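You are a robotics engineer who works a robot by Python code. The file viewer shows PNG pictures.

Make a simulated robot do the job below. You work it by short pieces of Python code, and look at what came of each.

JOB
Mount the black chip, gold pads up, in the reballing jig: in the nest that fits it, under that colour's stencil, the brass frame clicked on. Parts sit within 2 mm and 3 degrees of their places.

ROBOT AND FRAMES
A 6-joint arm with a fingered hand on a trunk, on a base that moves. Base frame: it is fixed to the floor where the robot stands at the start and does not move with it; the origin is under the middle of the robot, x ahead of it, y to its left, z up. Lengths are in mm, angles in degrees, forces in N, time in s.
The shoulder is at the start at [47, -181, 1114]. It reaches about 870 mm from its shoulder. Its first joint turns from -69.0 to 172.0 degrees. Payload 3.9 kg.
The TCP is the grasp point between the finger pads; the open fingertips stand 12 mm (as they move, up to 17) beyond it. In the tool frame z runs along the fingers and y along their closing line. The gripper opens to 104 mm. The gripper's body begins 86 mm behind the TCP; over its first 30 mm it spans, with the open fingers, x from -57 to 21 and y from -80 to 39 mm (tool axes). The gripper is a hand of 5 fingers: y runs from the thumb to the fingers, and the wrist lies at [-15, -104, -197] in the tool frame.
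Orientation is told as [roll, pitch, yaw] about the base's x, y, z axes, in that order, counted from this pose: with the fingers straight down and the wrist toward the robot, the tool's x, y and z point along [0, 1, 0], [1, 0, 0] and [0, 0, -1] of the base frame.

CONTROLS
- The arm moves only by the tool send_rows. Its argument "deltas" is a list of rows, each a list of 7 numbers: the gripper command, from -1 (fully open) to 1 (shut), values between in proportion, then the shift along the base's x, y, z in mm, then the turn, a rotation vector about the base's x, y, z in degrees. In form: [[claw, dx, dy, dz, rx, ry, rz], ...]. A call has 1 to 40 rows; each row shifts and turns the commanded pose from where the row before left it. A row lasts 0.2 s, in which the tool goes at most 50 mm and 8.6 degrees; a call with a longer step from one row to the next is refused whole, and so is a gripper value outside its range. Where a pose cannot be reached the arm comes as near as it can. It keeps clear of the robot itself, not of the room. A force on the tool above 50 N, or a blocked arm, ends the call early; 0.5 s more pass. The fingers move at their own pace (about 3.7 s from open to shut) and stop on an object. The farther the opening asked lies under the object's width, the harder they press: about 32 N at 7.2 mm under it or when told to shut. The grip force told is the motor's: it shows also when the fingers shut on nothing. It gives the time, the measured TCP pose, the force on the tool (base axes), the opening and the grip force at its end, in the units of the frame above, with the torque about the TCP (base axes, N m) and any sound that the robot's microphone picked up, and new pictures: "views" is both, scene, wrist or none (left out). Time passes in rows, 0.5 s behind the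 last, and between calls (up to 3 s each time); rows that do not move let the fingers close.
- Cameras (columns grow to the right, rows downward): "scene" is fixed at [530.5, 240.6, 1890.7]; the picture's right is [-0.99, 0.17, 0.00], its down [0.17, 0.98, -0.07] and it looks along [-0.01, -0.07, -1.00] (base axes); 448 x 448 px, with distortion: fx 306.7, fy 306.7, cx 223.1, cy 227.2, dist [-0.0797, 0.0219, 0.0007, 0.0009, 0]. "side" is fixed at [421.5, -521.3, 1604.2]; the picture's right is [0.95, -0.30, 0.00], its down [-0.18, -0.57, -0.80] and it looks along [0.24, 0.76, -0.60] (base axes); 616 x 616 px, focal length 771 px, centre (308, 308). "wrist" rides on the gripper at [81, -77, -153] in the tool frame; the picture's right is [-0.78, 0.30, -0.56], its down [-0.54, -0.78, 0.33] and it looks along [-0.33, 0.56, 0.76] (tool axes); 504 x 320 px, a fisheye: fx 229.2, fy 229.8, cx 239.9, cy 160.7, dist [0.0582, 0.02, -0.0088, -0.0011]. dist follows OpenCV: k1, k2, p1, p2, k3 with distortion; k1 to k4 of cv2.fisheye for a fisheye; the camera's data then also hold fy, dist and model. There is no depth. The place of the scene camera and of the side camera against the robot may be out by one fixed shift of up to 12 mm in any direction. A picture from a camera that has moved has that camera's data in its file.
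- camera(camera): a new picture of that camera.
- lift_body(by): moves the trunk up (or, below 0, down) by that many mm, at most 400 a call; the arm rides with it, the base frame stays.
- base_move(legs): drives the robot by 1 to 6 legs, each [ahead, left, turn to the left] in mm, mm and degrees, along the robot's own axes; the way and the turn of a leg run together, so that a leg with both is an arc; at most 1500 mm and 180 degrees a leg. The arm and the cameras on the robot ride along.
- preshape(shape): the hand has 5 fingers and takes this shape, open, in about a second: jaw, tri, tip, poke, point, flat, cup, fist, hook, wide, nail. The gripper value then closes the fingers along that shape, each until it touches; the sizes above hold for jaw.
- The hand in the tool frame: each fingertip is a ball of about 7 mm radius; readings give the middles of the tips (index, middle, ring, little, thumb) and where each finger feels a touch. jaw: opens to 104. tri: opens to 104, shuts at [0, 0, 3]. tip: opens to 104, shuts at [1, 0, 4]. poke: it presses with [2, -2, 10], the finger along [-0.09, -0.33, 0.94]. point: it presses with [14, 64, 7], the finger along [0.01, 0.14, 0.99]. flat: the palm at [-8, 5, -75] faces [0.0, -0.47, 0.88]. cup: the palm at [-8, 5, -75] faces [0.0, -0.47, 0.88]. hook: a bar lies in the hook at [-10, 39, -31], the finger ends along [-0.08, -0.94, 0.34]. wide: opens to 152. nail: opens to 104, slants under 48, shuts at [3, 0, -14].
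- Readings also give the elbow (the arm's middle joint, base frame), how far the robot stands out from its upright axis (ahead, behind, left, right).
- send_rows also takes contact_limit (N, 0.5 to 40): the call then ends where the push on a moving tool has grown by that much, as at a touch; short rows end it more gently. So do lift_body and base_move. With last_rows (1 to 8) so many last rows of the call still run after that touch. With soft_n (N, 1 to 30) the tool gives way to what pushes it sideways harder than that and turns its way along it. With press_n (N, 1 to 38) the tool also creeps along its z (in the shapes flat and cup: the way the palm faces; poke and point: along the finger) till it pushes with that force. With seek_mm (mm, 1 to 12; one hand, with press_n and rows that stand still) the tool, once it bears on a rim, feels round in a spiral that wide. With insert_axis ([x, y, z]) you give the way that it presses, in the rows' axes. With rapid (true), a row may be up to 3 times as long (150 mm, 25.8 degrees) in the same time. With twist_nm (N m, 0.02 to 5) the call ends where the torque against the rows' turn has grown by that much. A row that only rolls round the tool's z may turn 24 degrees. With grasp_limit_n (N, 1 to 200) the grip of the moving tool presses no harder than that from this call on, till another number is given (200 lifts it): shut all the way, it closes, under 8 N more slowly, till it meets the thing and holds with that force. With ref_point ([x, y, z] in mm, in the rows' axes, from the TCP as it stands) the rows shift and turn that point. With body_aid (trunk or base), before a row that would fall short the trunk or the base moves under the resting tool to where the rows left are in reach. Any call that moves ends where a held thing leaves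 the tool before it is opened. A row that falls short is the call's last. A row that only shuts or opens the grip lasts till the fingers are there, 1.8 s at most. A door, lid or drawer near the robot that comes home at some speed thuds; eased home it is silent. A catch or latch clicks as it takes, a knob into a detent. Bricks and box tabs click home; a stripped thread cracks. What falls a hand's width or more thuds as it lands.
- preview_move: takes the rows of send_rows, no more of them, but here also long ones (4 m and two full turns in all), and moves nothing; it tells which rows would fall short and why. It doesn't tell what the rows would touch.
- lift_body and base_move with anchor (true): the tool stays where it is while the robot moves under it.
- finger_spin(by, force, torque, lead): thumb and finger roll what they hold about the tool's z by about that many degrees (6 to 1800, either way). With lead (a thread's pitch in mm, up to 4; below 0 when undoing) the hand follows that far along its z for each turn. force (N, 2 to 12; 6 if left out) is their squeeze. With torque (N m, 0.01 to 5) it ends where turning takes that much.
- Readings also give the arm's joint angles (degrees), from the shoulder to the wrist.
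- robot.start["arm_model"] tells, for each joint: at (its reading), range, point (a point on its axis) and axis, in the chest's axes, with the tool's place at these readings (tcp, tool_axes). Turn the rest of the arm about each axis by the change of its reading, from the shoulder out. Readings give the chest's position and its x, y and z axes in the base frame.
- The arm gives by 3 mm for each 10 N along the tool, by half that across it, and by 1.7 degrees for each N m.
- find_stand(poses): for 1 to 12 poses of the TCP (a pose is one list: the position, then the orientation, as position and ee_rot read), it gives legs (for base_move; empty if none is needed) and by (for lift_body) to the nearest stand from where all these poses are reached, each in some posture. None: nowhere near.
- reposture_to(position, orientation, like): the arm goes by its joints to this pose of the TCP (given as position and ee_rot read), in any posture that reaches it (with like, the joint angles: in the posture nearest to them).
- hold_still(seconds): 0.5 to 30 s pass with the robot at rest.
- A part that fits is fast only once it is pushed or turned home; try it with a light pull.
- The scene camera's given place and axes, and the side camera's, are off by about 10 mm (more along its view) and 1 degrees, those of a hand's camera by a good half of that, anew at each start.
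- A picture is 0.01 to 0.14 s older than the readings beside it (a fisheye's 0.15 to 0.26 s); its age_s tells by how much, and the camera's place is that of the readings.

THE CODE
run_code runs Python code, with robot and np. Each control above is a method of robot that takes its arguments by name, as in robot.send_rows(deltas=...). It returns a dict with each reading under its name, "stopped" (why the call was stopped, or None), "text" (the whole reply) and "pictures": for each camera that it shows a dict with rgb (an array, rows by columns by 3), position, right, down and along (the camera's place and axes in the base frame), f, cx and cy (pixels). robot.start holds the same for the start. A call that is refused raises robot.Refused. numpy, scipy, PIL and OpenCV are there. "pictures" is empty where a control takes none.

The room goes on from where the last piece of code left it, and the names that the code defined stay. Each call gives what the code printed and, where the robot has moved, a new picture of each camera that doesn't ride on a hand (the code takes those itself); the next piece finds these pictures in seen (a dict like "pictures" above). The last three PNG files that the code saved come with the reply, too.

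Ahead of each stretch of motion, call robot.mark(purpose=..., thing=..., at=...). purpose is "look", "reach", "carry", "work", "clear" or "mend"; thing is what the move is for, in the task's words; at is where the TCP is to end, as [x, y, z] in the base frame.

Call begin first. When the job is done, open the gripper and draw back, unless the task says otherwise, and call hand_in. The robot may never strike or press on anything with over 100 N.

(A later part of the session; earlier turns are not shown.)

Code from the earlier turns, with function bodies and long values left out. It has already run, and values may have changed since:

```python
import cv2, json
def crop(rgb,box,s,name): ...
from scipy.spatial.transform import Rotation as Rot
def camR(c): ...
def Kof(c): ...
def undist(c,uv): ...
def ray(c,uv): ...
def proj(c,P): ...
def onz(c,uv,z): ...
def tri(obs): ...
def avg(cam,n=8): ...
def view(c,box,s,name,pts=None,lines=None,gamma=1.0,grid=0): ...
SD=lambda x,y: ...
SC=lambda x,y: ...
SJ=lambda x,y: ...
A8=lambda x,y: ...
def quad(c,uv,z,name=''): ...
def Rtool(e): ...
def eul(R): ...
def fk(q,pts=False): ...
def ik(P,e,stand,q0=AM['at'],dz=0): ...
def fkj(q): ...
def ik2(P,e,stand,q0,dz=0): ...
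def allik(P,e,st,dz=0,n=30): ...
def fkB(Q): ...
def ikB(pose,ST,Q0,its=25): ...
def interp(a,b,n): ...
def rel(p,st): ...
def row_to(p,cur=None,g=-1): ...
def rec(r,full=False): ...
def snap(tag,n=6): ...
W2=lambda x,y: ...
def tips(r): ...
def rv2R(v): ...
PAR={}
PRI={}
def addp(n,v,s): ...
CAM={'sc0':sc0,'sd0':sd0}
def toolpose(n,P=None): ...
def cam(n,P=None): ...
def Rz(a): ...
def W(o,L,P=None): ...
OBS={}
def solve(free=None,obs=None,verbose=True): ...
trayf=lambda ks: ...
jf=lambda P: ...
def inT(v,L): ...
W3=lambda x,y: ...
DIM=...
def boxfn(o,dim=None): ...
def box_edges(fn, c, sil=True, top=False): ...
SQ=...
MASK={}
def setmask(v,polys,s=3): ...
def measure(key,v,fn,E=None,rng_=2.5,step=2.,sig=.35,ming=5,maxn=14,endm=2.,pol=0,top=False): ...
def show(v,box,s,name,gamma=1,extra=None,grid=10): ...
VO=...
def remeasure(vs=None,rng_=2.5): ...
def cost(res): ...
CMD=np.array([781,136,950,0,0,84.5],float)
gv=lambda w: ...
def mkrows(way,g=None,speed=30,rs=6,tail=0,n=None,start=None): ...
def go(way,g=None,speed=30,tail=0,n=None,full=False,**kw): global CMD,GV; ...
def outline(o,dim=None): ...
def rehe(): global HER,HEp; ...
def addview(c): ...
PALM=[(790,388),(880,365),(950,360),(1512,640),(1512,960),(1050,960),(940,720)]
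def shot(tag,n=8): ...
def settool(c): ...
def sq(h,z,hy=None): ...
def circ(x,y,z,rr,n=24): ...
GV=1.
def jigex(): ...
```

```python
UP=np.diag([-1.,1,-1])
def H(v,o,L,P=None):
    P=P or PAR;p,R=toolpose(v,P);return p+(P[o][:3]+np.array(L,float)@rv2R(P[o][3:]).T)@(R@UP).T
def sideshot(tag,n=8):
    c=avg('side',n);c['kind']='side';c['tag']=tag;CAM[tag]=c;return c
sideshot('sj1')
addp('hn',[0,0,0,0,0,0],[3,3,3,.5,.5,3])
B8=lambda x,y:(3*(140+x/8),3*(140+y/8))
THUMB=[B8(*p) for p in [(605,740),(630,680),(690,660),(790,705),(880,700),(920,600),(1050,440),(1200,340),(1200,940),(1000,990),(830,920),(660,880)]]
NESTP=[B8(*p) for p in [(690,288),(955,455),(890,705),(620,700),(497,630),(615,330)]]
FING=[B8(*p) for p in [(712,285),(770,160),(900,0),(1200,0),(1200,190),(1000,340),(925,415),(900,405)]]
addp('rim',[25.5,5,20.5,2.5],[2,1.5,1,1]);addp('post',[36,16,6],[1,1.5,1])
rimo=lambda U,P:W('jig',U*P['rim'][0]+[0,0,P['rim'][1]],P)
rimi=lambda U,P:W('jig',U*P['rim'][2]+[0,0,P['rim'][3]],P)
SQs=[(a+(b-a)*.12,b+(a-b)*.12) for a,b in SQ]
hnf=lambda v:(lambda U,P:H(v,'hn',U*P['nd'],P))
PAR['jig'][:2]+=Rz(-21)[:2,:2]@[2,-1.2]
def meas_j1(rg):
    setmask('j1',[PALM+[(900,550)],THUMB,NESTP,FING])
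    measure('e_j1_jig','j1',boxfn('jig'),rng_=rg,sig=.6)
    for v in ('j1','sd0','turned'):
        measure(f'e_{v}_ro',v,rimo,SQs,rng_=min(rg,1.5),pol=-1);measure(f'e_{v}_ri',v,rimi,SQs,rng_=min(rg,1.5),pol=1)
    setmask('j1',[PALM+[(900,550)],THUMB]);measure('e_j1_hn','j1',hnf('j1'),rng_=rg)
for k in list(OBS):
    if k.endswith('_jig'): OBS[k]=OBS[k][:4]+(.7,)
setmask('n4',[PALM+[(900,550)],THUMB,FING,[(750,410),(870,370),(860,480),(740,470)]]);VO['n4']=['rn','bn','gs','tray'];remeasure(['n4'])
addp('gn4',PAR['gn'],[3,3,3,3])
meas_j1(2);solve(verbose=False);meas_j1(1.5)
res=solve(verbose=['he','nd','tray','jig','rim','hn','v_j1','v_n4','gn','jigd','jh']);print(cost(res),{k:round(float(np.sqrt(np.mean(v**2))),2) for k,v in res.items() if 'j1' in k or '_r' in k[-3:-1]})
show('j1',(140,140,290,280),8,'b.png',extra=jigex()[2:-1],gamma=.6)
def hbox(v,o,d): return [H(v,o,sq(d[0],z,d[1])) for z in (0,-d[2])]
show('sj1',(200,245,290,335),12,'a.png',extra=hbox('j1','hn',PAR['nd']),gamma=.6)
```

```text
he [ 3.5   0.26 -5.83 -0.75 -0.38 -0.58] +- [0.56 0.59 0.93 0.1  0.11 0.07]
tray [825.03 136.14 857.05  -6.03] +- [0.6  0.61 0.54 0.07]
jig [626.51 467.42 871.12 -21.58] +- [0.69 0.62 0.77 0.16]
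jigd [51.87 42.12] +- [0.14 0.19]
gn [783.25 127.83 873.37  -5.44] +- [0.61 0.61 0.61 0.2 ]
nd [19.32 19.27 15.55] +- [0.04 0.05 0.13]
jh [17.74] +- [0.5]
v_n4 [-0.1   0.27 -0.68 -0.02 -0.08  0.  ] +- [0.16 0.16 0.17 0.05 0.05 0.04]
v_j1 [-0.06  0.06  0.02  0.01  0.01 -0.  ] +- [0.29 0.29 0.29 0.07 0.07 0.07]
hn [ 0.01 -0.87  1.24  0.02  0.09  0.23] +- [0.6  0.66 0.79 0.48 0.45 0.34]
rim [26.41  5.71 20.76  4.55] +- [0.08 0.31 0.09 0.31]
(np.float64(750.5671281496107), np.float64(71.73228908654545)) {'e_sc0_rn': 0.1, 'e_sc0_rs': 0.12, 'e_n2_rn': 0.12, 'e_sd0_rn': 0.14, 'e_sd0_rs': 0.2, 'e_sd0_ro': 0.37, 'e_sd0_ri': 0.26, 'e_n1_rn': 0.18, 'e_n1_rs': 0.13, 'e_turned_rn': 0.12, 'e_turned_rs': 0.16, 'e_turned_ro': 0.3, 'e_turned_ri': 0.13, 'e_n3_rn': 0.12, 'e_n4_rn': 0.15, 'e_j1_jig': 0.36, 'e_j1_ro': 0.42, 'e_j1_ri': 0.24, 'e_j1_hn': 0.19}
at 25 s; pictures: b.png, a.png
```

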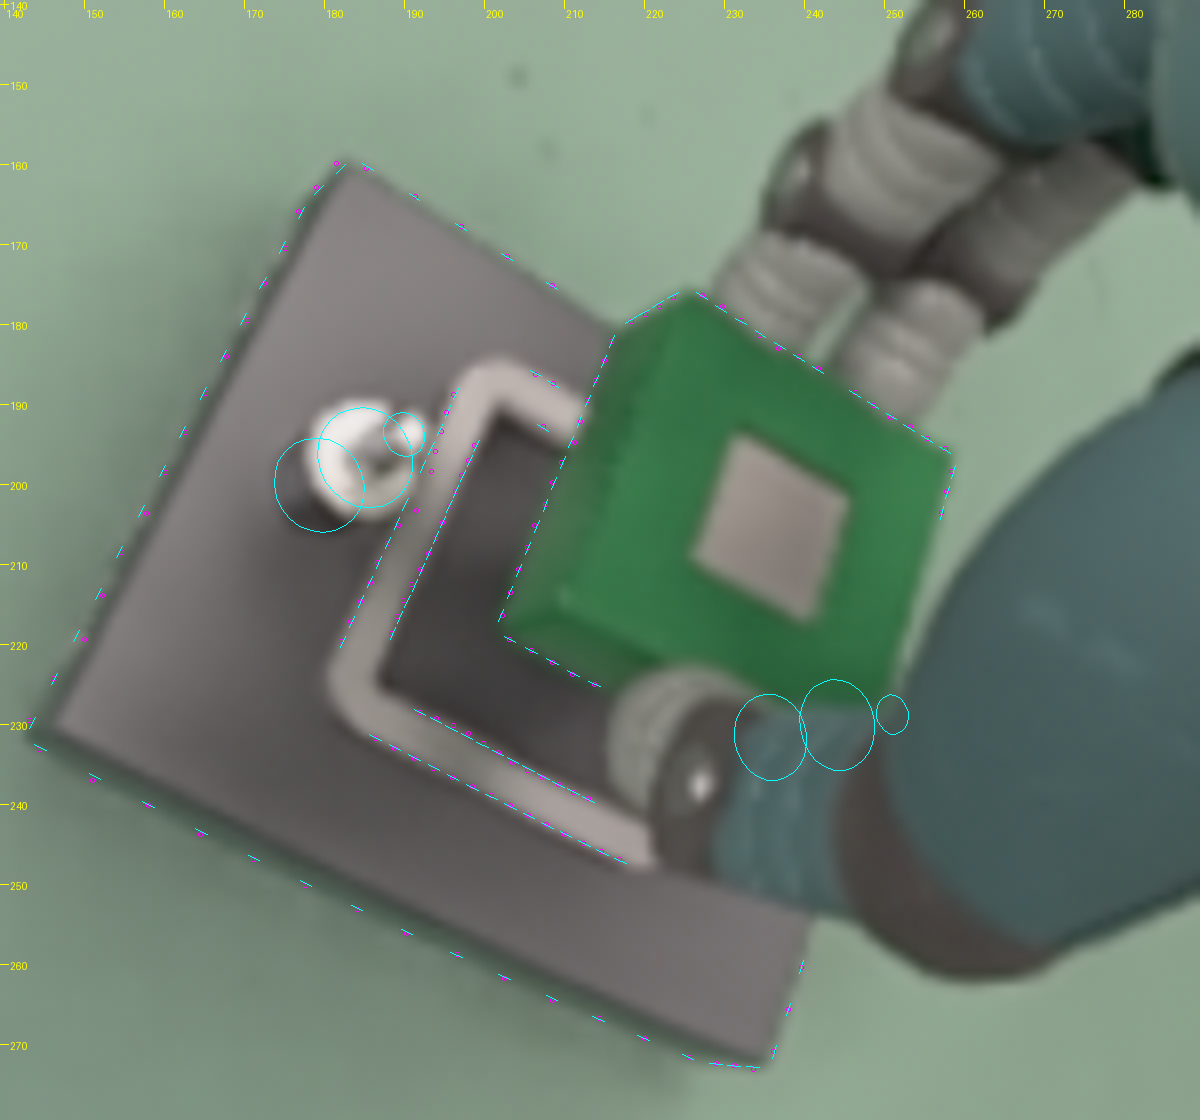

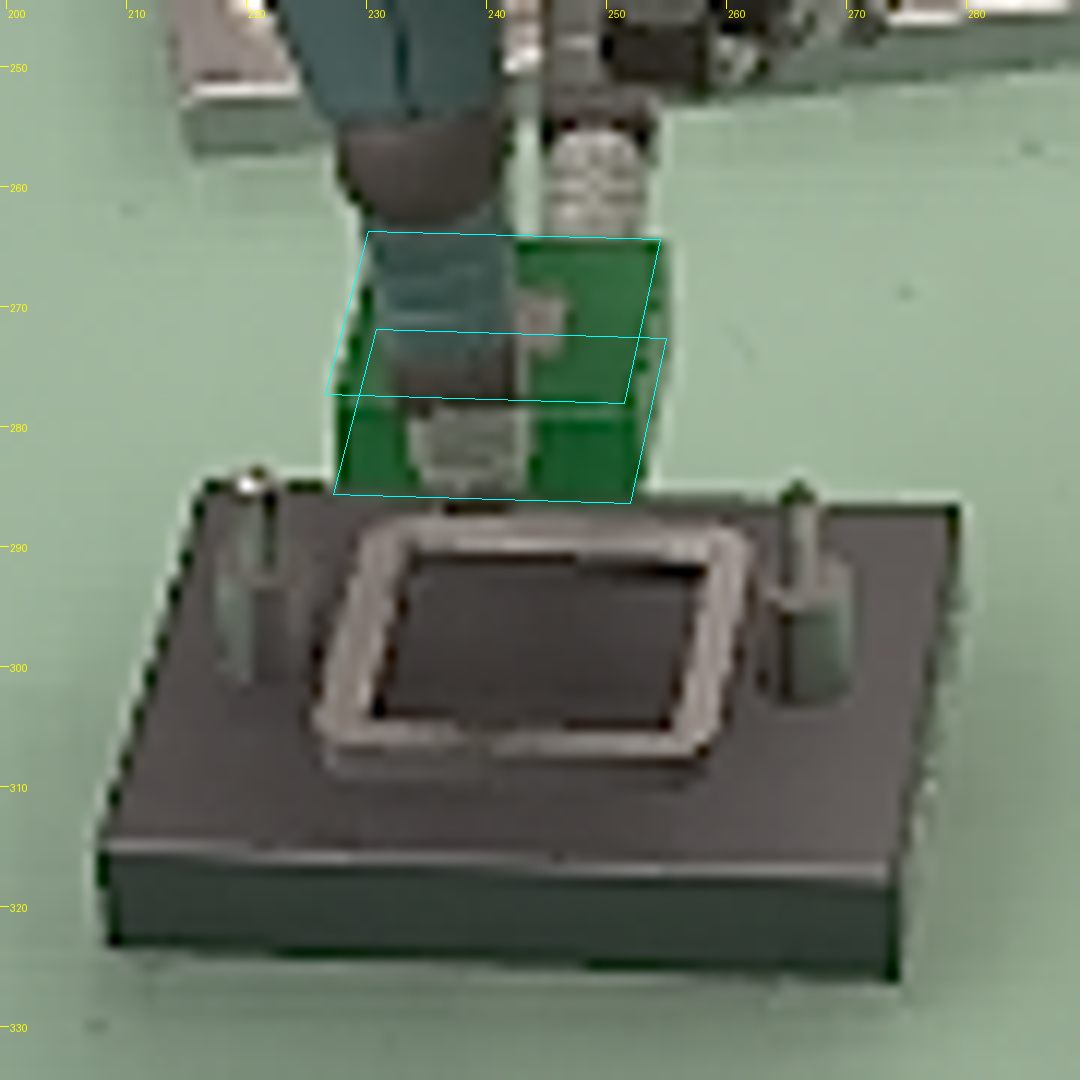

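```python
setmask('sj1',[[(228,240),(244,240),(244,288),(233,288),(230,272),(227,262)],[(205,285),(285,286),(285,300),(205,300)]],s=1)
MASK['sj1']=cv2.erode(MASK['sj1'],np.ones((3,3),np.uint8))
measure('e_sj1_hn','sj1',hnf('j1'),rng_=1.5,top=True,ming=3)
res=solve(verbose=['he','jig','hn','v_j1'])
def relj(v,o):
    c=H(v,o,[[0,0,0],[1,0,0],[0,1,0],[0,0,1]]);Rj=Rz(PAR['jig'][3]);d=Rj.T@(c[0]-PAR['jig'][:3]);Rr=Rj.T@(c[1:]-c[0]).T
    e=Rot.from_matrix(Rr).as_euler('xyz',degrees=True);print('in jig frame',d,'rot',e);return d,e
d,e=relj('j1','hn')
tgt=CMD.copy();tgt[:3]-=Rz(PAR['jig'][3])@(d-[0,0,15.6+9]);tgt[5]-=e[2];print(tgt)
r=go([tgt],speed=12)
```

```text
he [ 3.7   0.22 -5.9  -0.75 -0.34 -0.58] +- [0.56 0.59 0.93 0.1  0.11 0.07]
jig [626.26 467.31 871.5  -21.57] +- [0.68 0.62 0.72 0.16]
v_j1 [-0.04  0.04 -0.04  0.01  0.04 -0.  ] +- [0.29 0.29 0.28 0.07 0.07 0.07]
hn [ 0.45 -0.42  0.4   0.3   0.08  0.38] +- [0.57 0.63 0.68 0.45 0.42 0.29]
in jig frame [-1.82  0.92 54.83] rot [0.16 0.03 0.87]
[626.35 467.47 894.77   0.     0.    67.83]
t 26.7 pos [625.1, 466.7, 894.5] rot [0.1, 0.3, 67.9] F [-0.6, 0.3, 0.1] M [-0.02, -0.01, 0.0] open 35.0 ff 12.0 q [46.9, -13.0, 0.0, 50.8, -2.9, -61.4, -10.4] stopped None
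tips [[7.9, 24.8, 4.1], [-9.2, 24.7, 4.6], [-25.1, -5.5, -65.0], [-36.9, -6.2, -69.7], [0.4, -24.2, 2.8]] ['touch: [[7.6, 19.7, 4.1], [-8.2, 19.6, 4.1], -, -, [1.2, -21.0, 3.0]]', "joints allow a turn about the tool's z of: [20.0, -30.0]"]
at 27 s; pictures: scene, side
```

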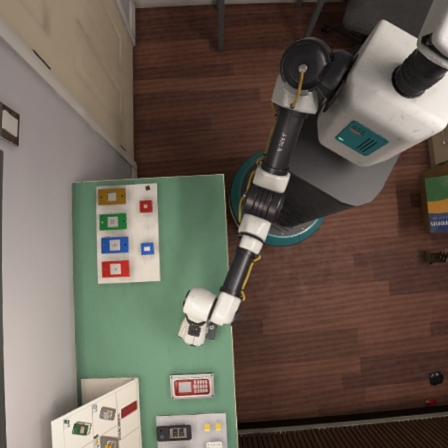

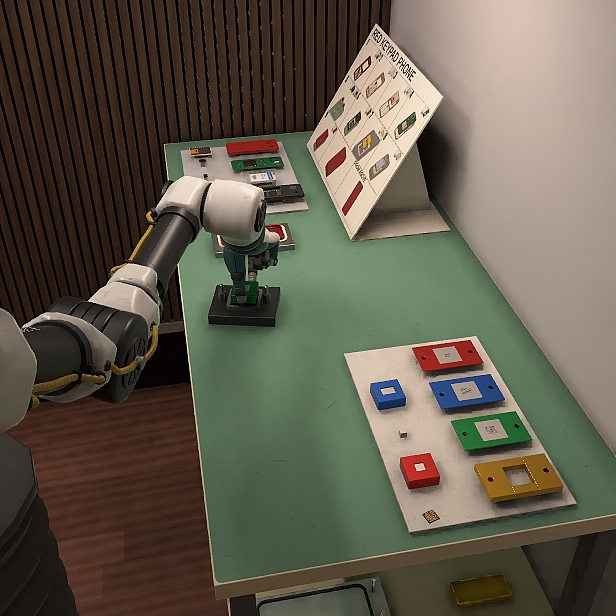

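```python
shot('j2');sideshot('sj2')
setmask('j2',[PALM+[(900,550)],THUMB,NESTP,FING])
measure('e_j2_jig','j2',boxfn('jig'),rng_=2,sig=.7);measure('e_j2_ro','j2',rimo,SQs,rng_=1.5,pol=-1,sig=.5);measure('e_j2_ri','j2',rimi,SQs,rng_=1.5,pol=1)
setmask('j2',[PALM+[(900,550)],THUMB]);measure('e_j2_hn','j2',hnf('j2'),rng_=1.5)
res=solve(verbose=['he','jig','hn','v_j1','v_j2']);relj('j2','hn')
show('j2',(150,130,300,280),8,'b.png',extra=jigex()[2:-1],gamma=.6)
show('sj2',(200,245,290,335),12,'a.png',extra=hbox('j2','hn',PAR['nd']),gamma=.6)
```

```text
j2 tool [626.   467.35 894.89] [ 0.07  0.3  67.84] camderived [626.58 467.86 894.55]
he [ 3.85  0.2  -5.96 -0.75 -0.3  -0.54] +- [0.55 0.58 0.93 0.09 0.1  0.06]
jig [626.01 467.25 871.17 -21.47] +- [0.65 0.58 0.69 0.14]
v_j1 [-0.24 -0.03 -0.3   0.01  0.05 -0.  ] +- [0.23 0.22 0.26 0.07 0.07 0.07]
hn [ 0.33 -0.41  0.48  0.28  0.26  0.48] +- [0.56 0.62 0.65 0.44 0.4  0.24]
v_j2 [ 0.2   0.09  0.34  0.01  0.01 -0.01] +- [0.23 0.22 0.27 0.07 0.07 0.07]
in jig frame [ 0.44 -0.16 24.53] rot [-0.02  0.34 -0.22]
at 27 s; pictures: b.png, a.png
```

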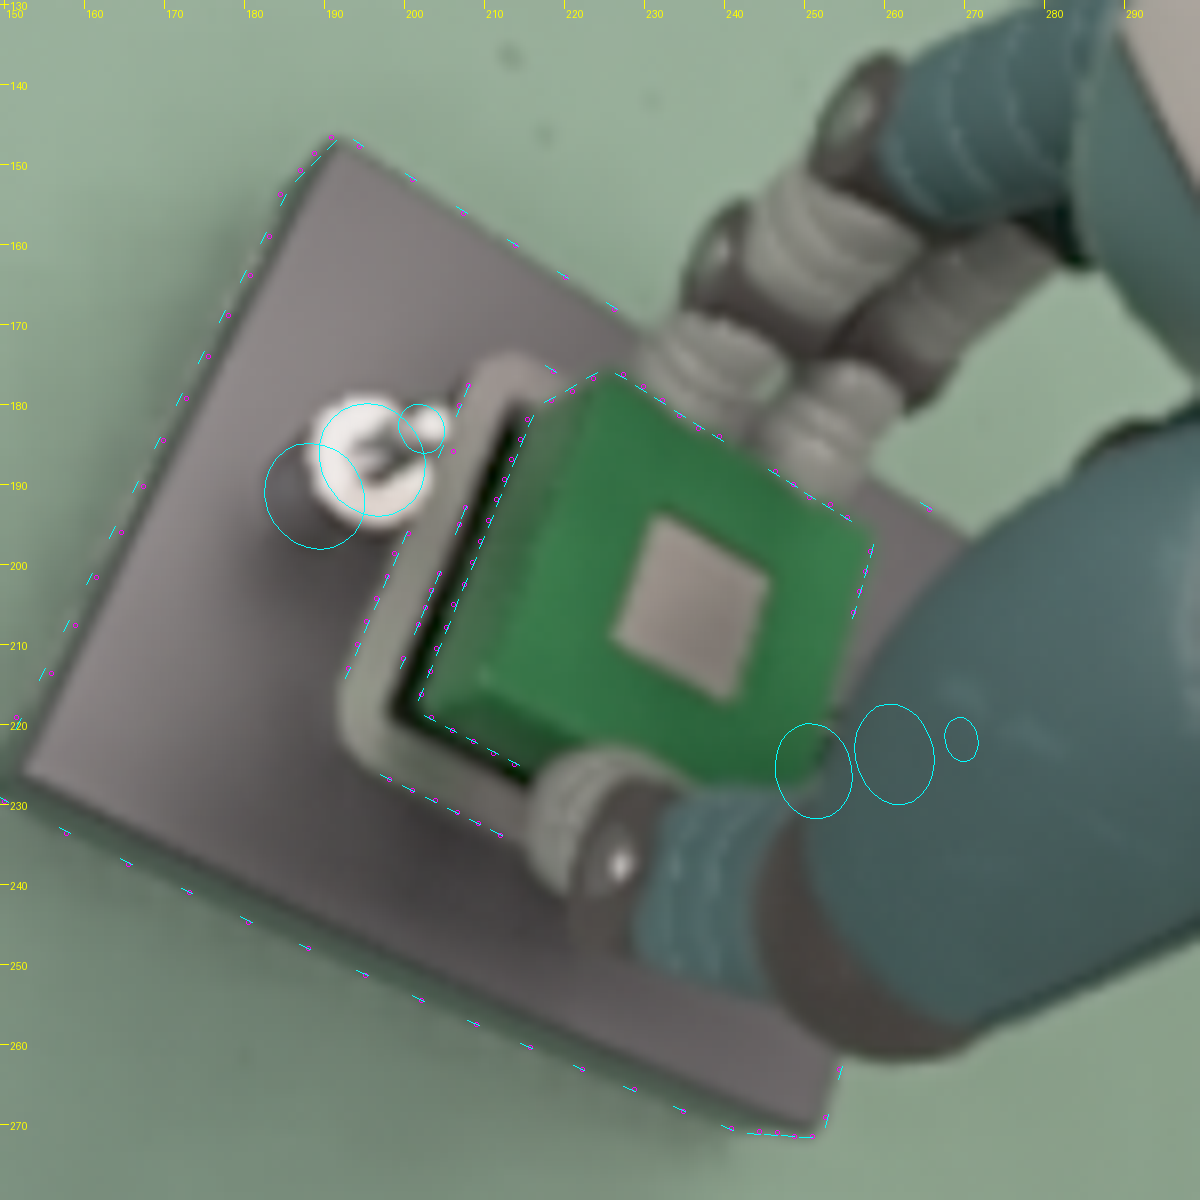

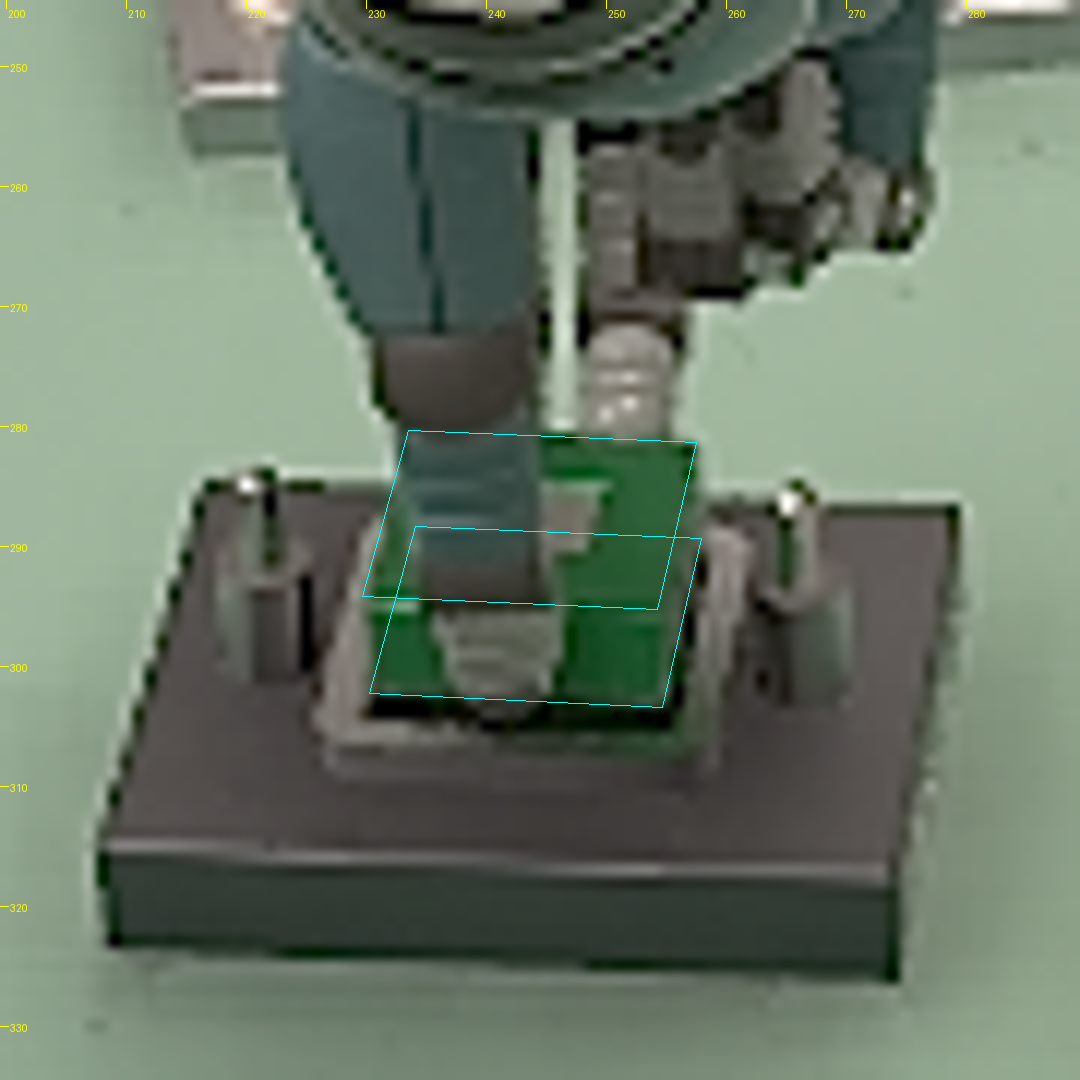

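```python
def down(dz,step=1.,lim=3,dxy=(0,0),**kw):
    global CMD
    n=int(np.ceil(dz/step));rows=[[GV,float(dxy[0]) if i==0 else 0,float(dxy[1]) if i==0 else 0,-dz/n,0,0,0] for i in range(n)]
    r=rec(robot.send_rows(deltas=rows,contact_limit=lim,**kw),True);CMD[:2]+=dxy
    CMD[2]=r['position'][2] if r['stopped'] else CMD[2]-dz
    return r
r=down(9.5,1.2,3,dxy=(-.2,.15))
```

```text
time_s: 29.1
position: [625.7, 467.9, 886.5]
ee_rot: [0.1, 0.2, 67.9]
wrist_force: [-1.1, 1.0, 1.2]
moment: [0.02, 0.02, 0.03]
opening: 34.1
finger_force: 12.0
shape: tri
fingertips: [[8.3, 24.6, 3.8], [-7.7, 25.5, 3.5], [-25.1, -5.5, -65.0], [-36.9, -6.2, -69.7], [0.4, -24.2, 2.8]]
touch: [[9.5, 20.2, 3.5], [-8.8, 19.9, 4.1], -, -, [0.4, -20.6, 3.0]]
joint angles: [46.9, -12.9, 0.0, 49.4, -2.7, -59.9, -10.4]
elbow: [394.8, 130.3, 1091.3]
joints allow a turn about the tool's z of: [30.0, -30.0]
trunk travel left (down, up): [-395.0, 63.0]
robot x, y, heading: [142.9, -6.0, 50.1]
stands out: [737.0, 288.0, 290.0, 286.0]
chest position: [126.4, -24.1, 1292.1]
chest axes: [[0.6368, 0.7709, -0.0134], [-0.771, 0.6369, 0.0011], [0.0094, 0.0096, 0.9999]]
stopped in row 8: the force on the tool changed by as much as was asked; the commanded pose now lies on the row's line, as far along as the tool got
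at 29 s; pictures: scene, side
```

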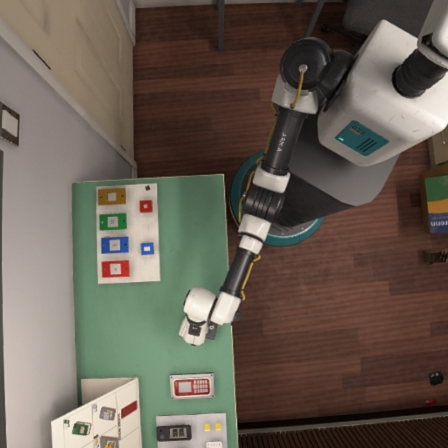

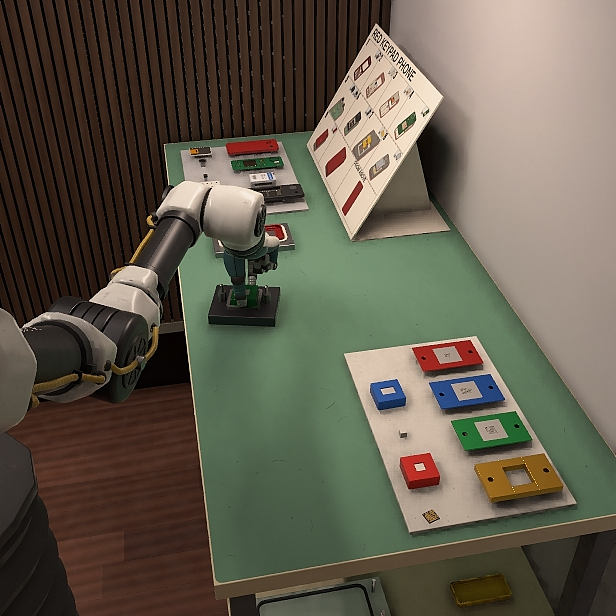

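```python
shot('j3');sideshot('sj3')
def meas_jig(v,masks,rg=1.5):
    setmask(v,masks)
    measure(f'e_{v}_jig',v,boxfn('jig'),rng_=rg+.5,sig=.7);measure(f'e_{v}_ro',v,rimo,SQs,rng_=rg,pol=-1,sig=.5)
meas_jig('j3',[PALM+[(900,550)],THUMB,NESTP,FING])
res=solve(free=['v_j3']);relj('j3','hn')
show('j3',(150,130,300,280),8,'b.png',extra=hbox('j3','hn',PAR['nd']),gamma=.6)
show('sj3',(200,245,290,335),12,'a.png',extra=hbox('j3','hn',PAR['nd'])[:1],gamma=.6)
```

```text
j3 tool [626.1  467.84 887.21] [ 0.08  0.16 67.85] camderived [626.69 468.32 888.87]
v_j3 [-0.1   0.72  0.35  0.02  0.02 -0.02] +- [0.13 0.11 0.25 0.07 0.07 0.07]
in jig frame [-0.16  0.81 16.86] rot [ 0.14  0.36 -0.21]
at 29 s; pictures: b.png, a.png
```

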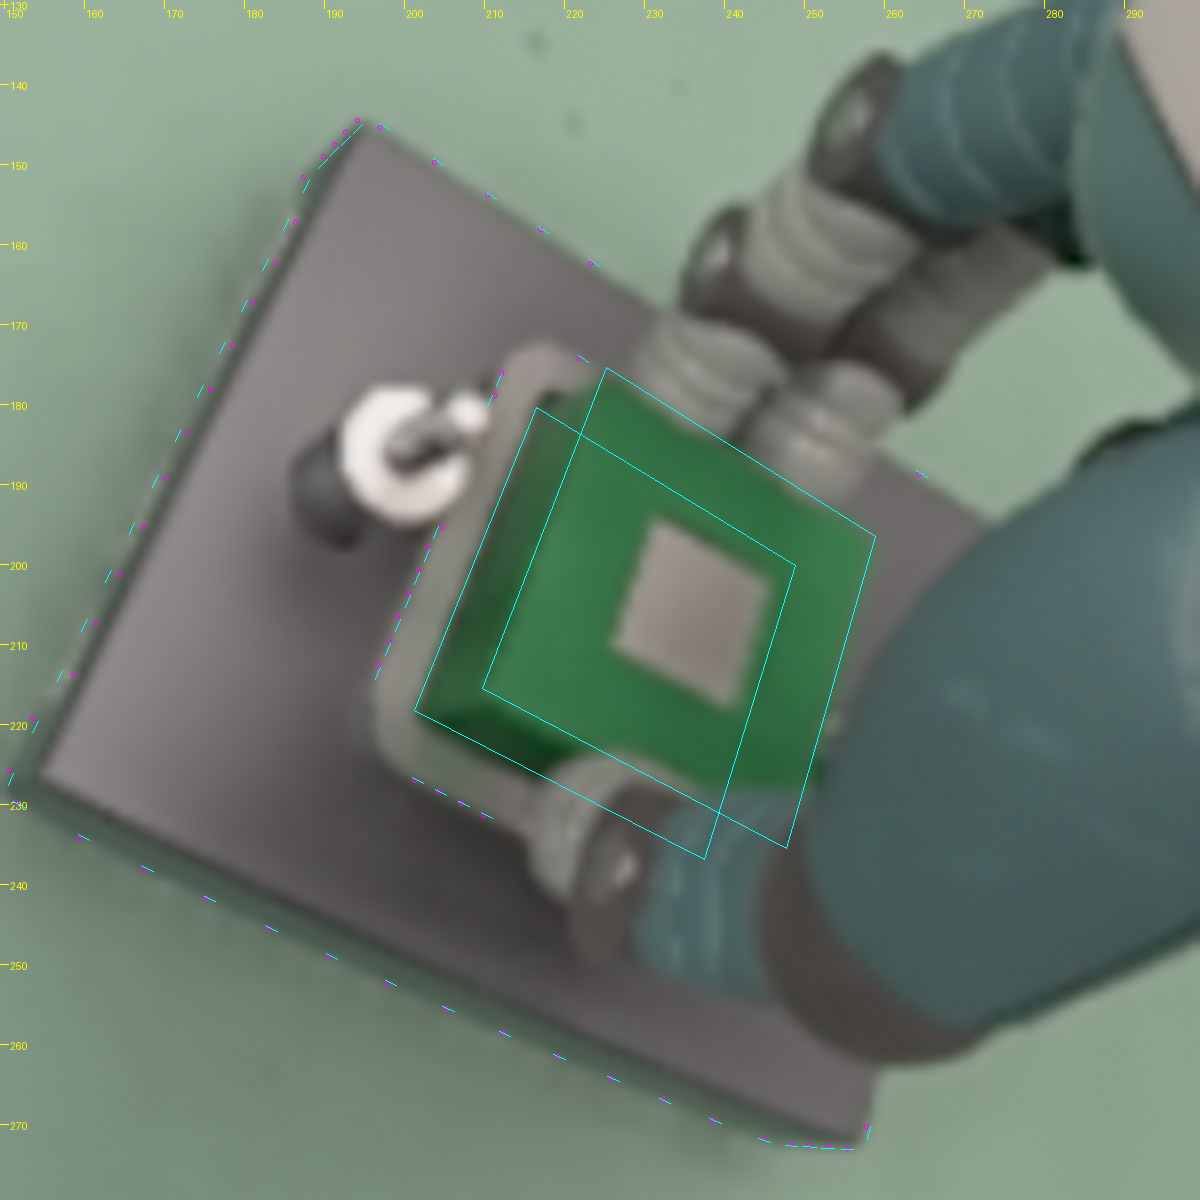

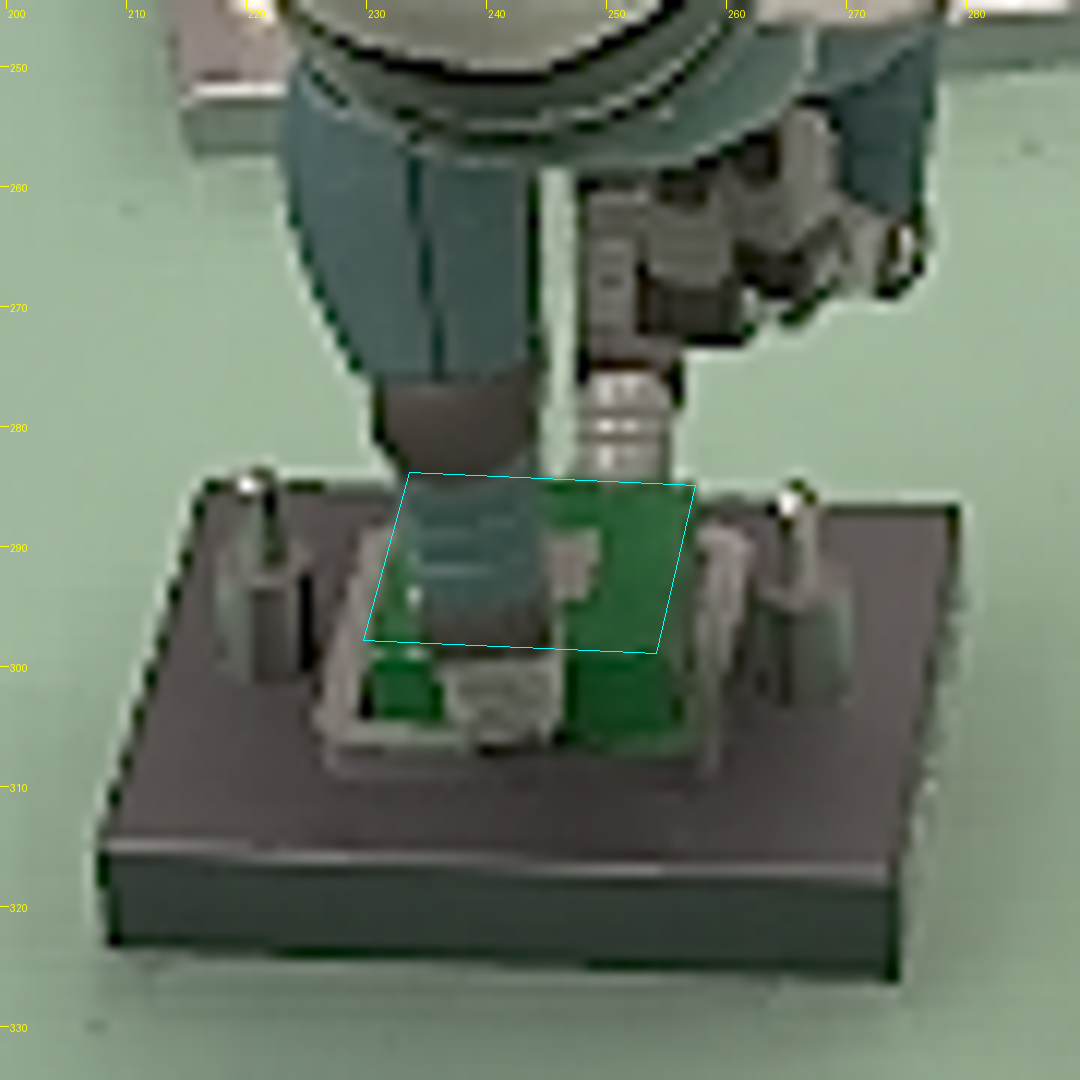

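```python
robot.mark(purpose='clear',thing='green nest',at=[626,467.6,915])
r=rec(robot.send_rows(deltas=[[gv(48),0,0,0,0,0,0]]));GV=gv(48)
CMD[2]=886.8
r=go([[CMD[0],CMD[1],915,0,0,CMD[5]]],speed=15)
```

```text
t 30.4 pos [625.9, 467.6, 886.6] rot [0.0, 0.3, 67.9] F [-0.1, 0.8, 0.3] M [-0.01, 0.02, 0.0] open 48.3 ff 0.0 q [46.9, -13.0, 0.0, 49.4, -2.8, -60.0, -10.4] stopped None
t 31.6 pos [626.5, 469.0, 916.2] rot [0.1, 0.3, 67.9] F [0.2, 0.3, -1.0] M [-0.01, 0.02, 0.04] open 48.3 ff 0.0 q [47.3, -13.4, 0.0, 53.7, -3.1, -64.7, -10.2] stopped None
tips [[9.6, 31.9, 4.1], [-8.9, 30.6, 4.4], [-24.7, -6.9, -55.2], [-35.9, -7.9, -61.4], [0.4, -33.1, 2.8]] ["joints allow a turn about the tool's z of: [20.0, -40.0]"]
at 32 s; pictures: scene, side
```

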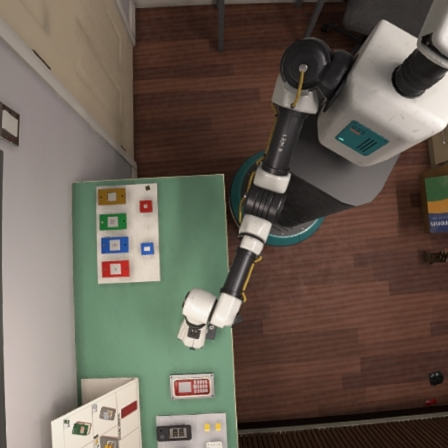

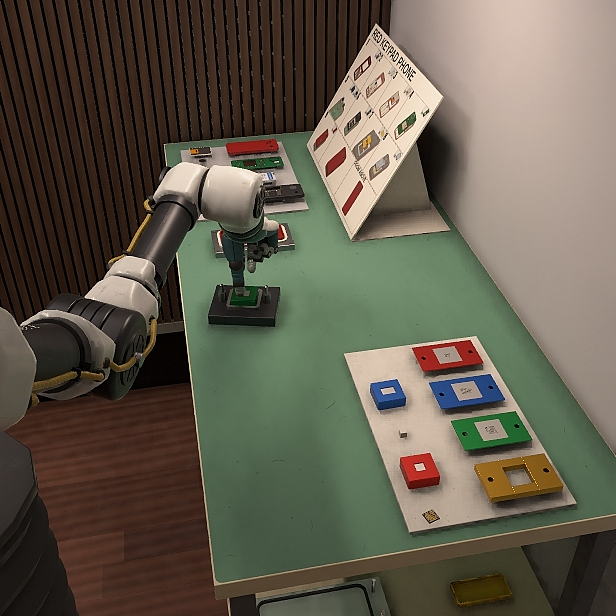

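```python
shot('j4');sideshot('sj4')
addp('gj',list(PAR['jig'][:3]+[0,0,16])+[PAR['jig'][3]],[2,2,2,3]);DIM['gj']=DIM['gn']
show('j4',(140,130,290,280),8,'b.png',extra=[outline('gj')]+jigex(),gamma=.6)
PRI['chip'][0][2]=858.4;PRI['chip'][1][2]=.3
solve(free=['chip'],obs=['e_sd0_chip'])
print(Rz(-PAR['tray'][3])@(PAR['chip'][:3]-PAR['tray'][:3]),PAR['trayd'])
way=[[630,455,932,0,0,69],[725,80,925,0,0,92],[PAR['chip'][0],PAR['chip'][1],900,0,0,101]]
print(robot.preview_move(deltas=mkrows(way,speed=40)+[[GV,0,0,-40,0,0,0]])['text'])
```

```text
j4 tool [626.21 468.46 915.64] [ 0.1   0.25 67.87] camderived [625.98 469.79 915.2 ]
chip [736.93  -3.93 858.39  10.75] +- [0.21 0.27 0.3  1.77]
[ -73.15 -148.48    1.39] [103.81 163.75]
every row is in reach
fingertips at the last pose, as now bent (base frame): [[722.0, 25.0, 856.0], [740.0, 28.0, 856.0], [763.0, -6.0, 915.0], [774.0, -5.0, 922.0], [743.0, -36.0, 857.0]]
at 32 s; pictures: scene, side, b.png
```

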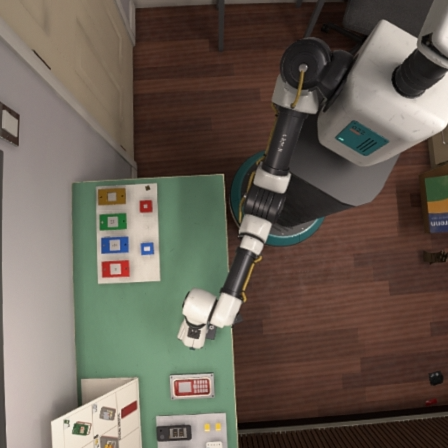

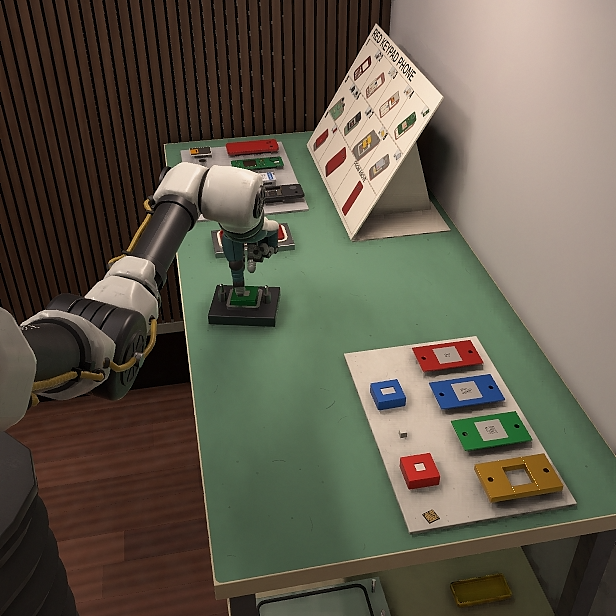

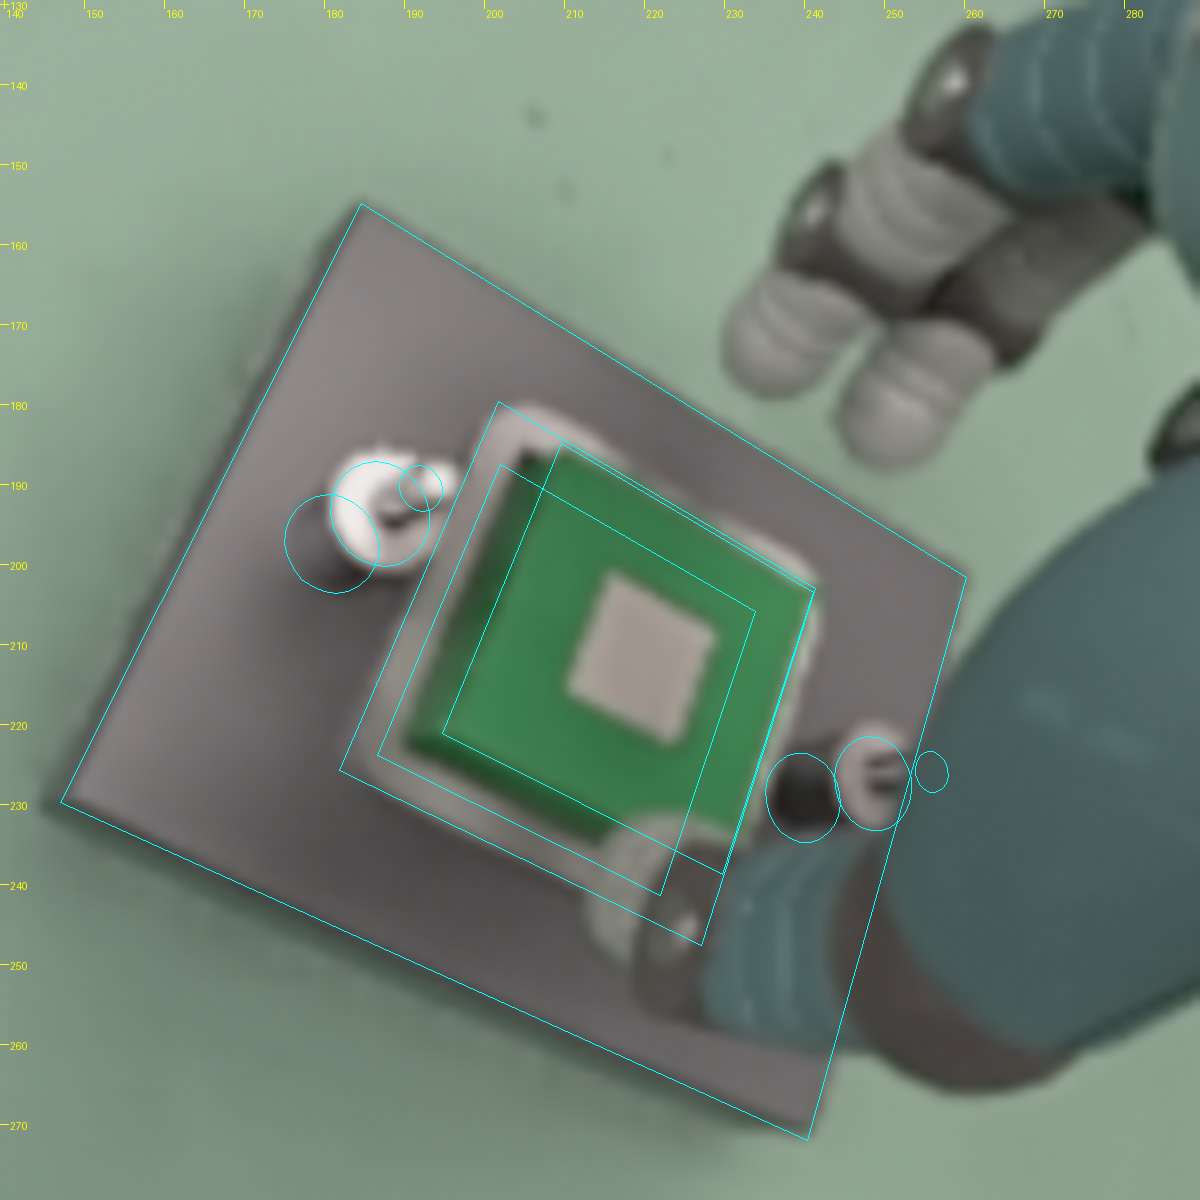

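```python
robot.mark(purpose='reach',thing='black chip',at=[737,-4,860])
r=rec(robot.preshape(shape='nail'));print(r['fingertips'])
way=[[630,455,932,0,0,69],[725,80,925,0,0,92],[739,-3.5,890,0,0,101]]
r=go(way,g=gv(24),speed=42)
```

```text
t 32.5 pos [625.9, 467.6, 915.7] rot [0.0, 0.3, 67.9] F [-1.2, 0.0, 0.9] M [0.01, 0.0, 0.02] open 93.3 ff 0.1 q [47.3, -13.4, 0.0, 53.9, -3.1, -64.8, -10.3] stopped None
[[-0.8, 58.1, 2.1], [-9.3, -2.8, -44.5], [-24.7, -6.9, -55.2], [-35.9, -7.9, -61.4], [0.5, -59.5, 1.8]]
t 36.5 pos [738.7, -5.5, 891.7] rot [-0.1, -0.3, 101.1] F [-0.5, 0.1, 0.6] M [0.0, 0.01, 0.0] open 25.1 ff 0.0 q [-8.0, 69.0, 0.0, 94.7, 98.7, -59.2, -56.5] stopped None
tips [[2.1, 19.7, -14.1], [-8.3, -4.3, -47.1], [-24.7, -6.9, -55.2], [-35.9, -7.9, -61.4], [1.9, -20.2, -16.1]] ["joints allow a turn about the tool's z of: [20.0, -50.0]"]
at 37 s; pictures: scene, side
```

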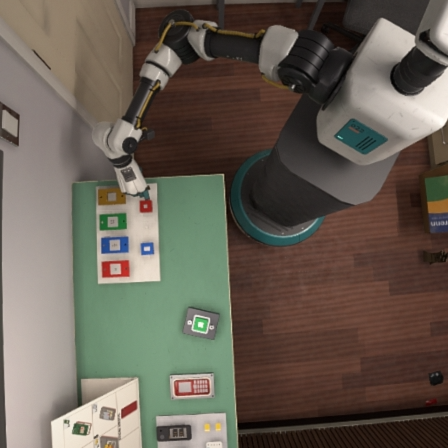

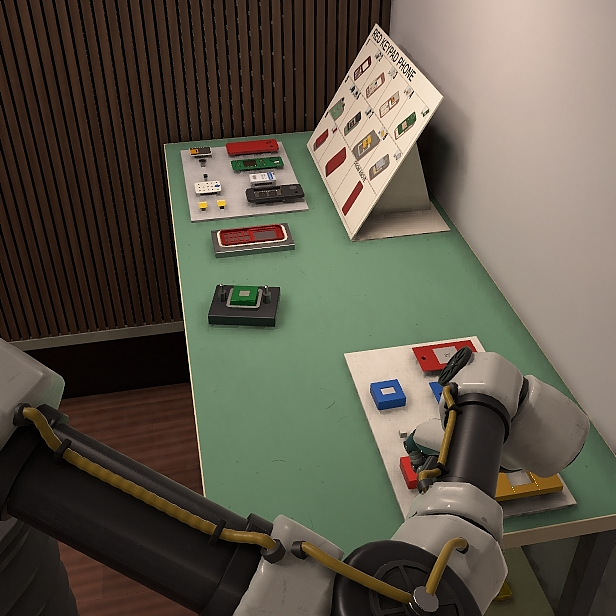

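```python
shot('c1');sideshot('sc1')
def tipc(v,r=None,ids=(0,4)):
    r=r or CAM[v]['rd'];p,R=toolpose(v);c=cam(v);out=[]
    for i in ids:
        X=p+R@np.array(r['fingertips'][i]);d=X-c['position'];d/=np.linalg.norm(d);a=np.cross(d,[0,0,1.]);a/=np.linalg.norm(a);b=np.cross(d,a);t=np.linspace(0,2*np.pi,25)[:,None];out.append(X+7*(a*np.cos(t)+b*np.sin(t)))
    return out
show('c1',(0,0,504,320),3,'a.png',grid=0,extra=[outline(o) for o in ('rn','bn','gs','fr')])
show('c1',(180,160,280,260),11,'b.png',extra=[outline('chip')]+tipc('c1'),gamma=.7)
```

```text
c1 tool [738.87  -4.09 891.02] [ -0.11  -0.31 101.06] camderived [738.88  -3.45 891.31]
at 37 s; pictures: a.png, b.png
```

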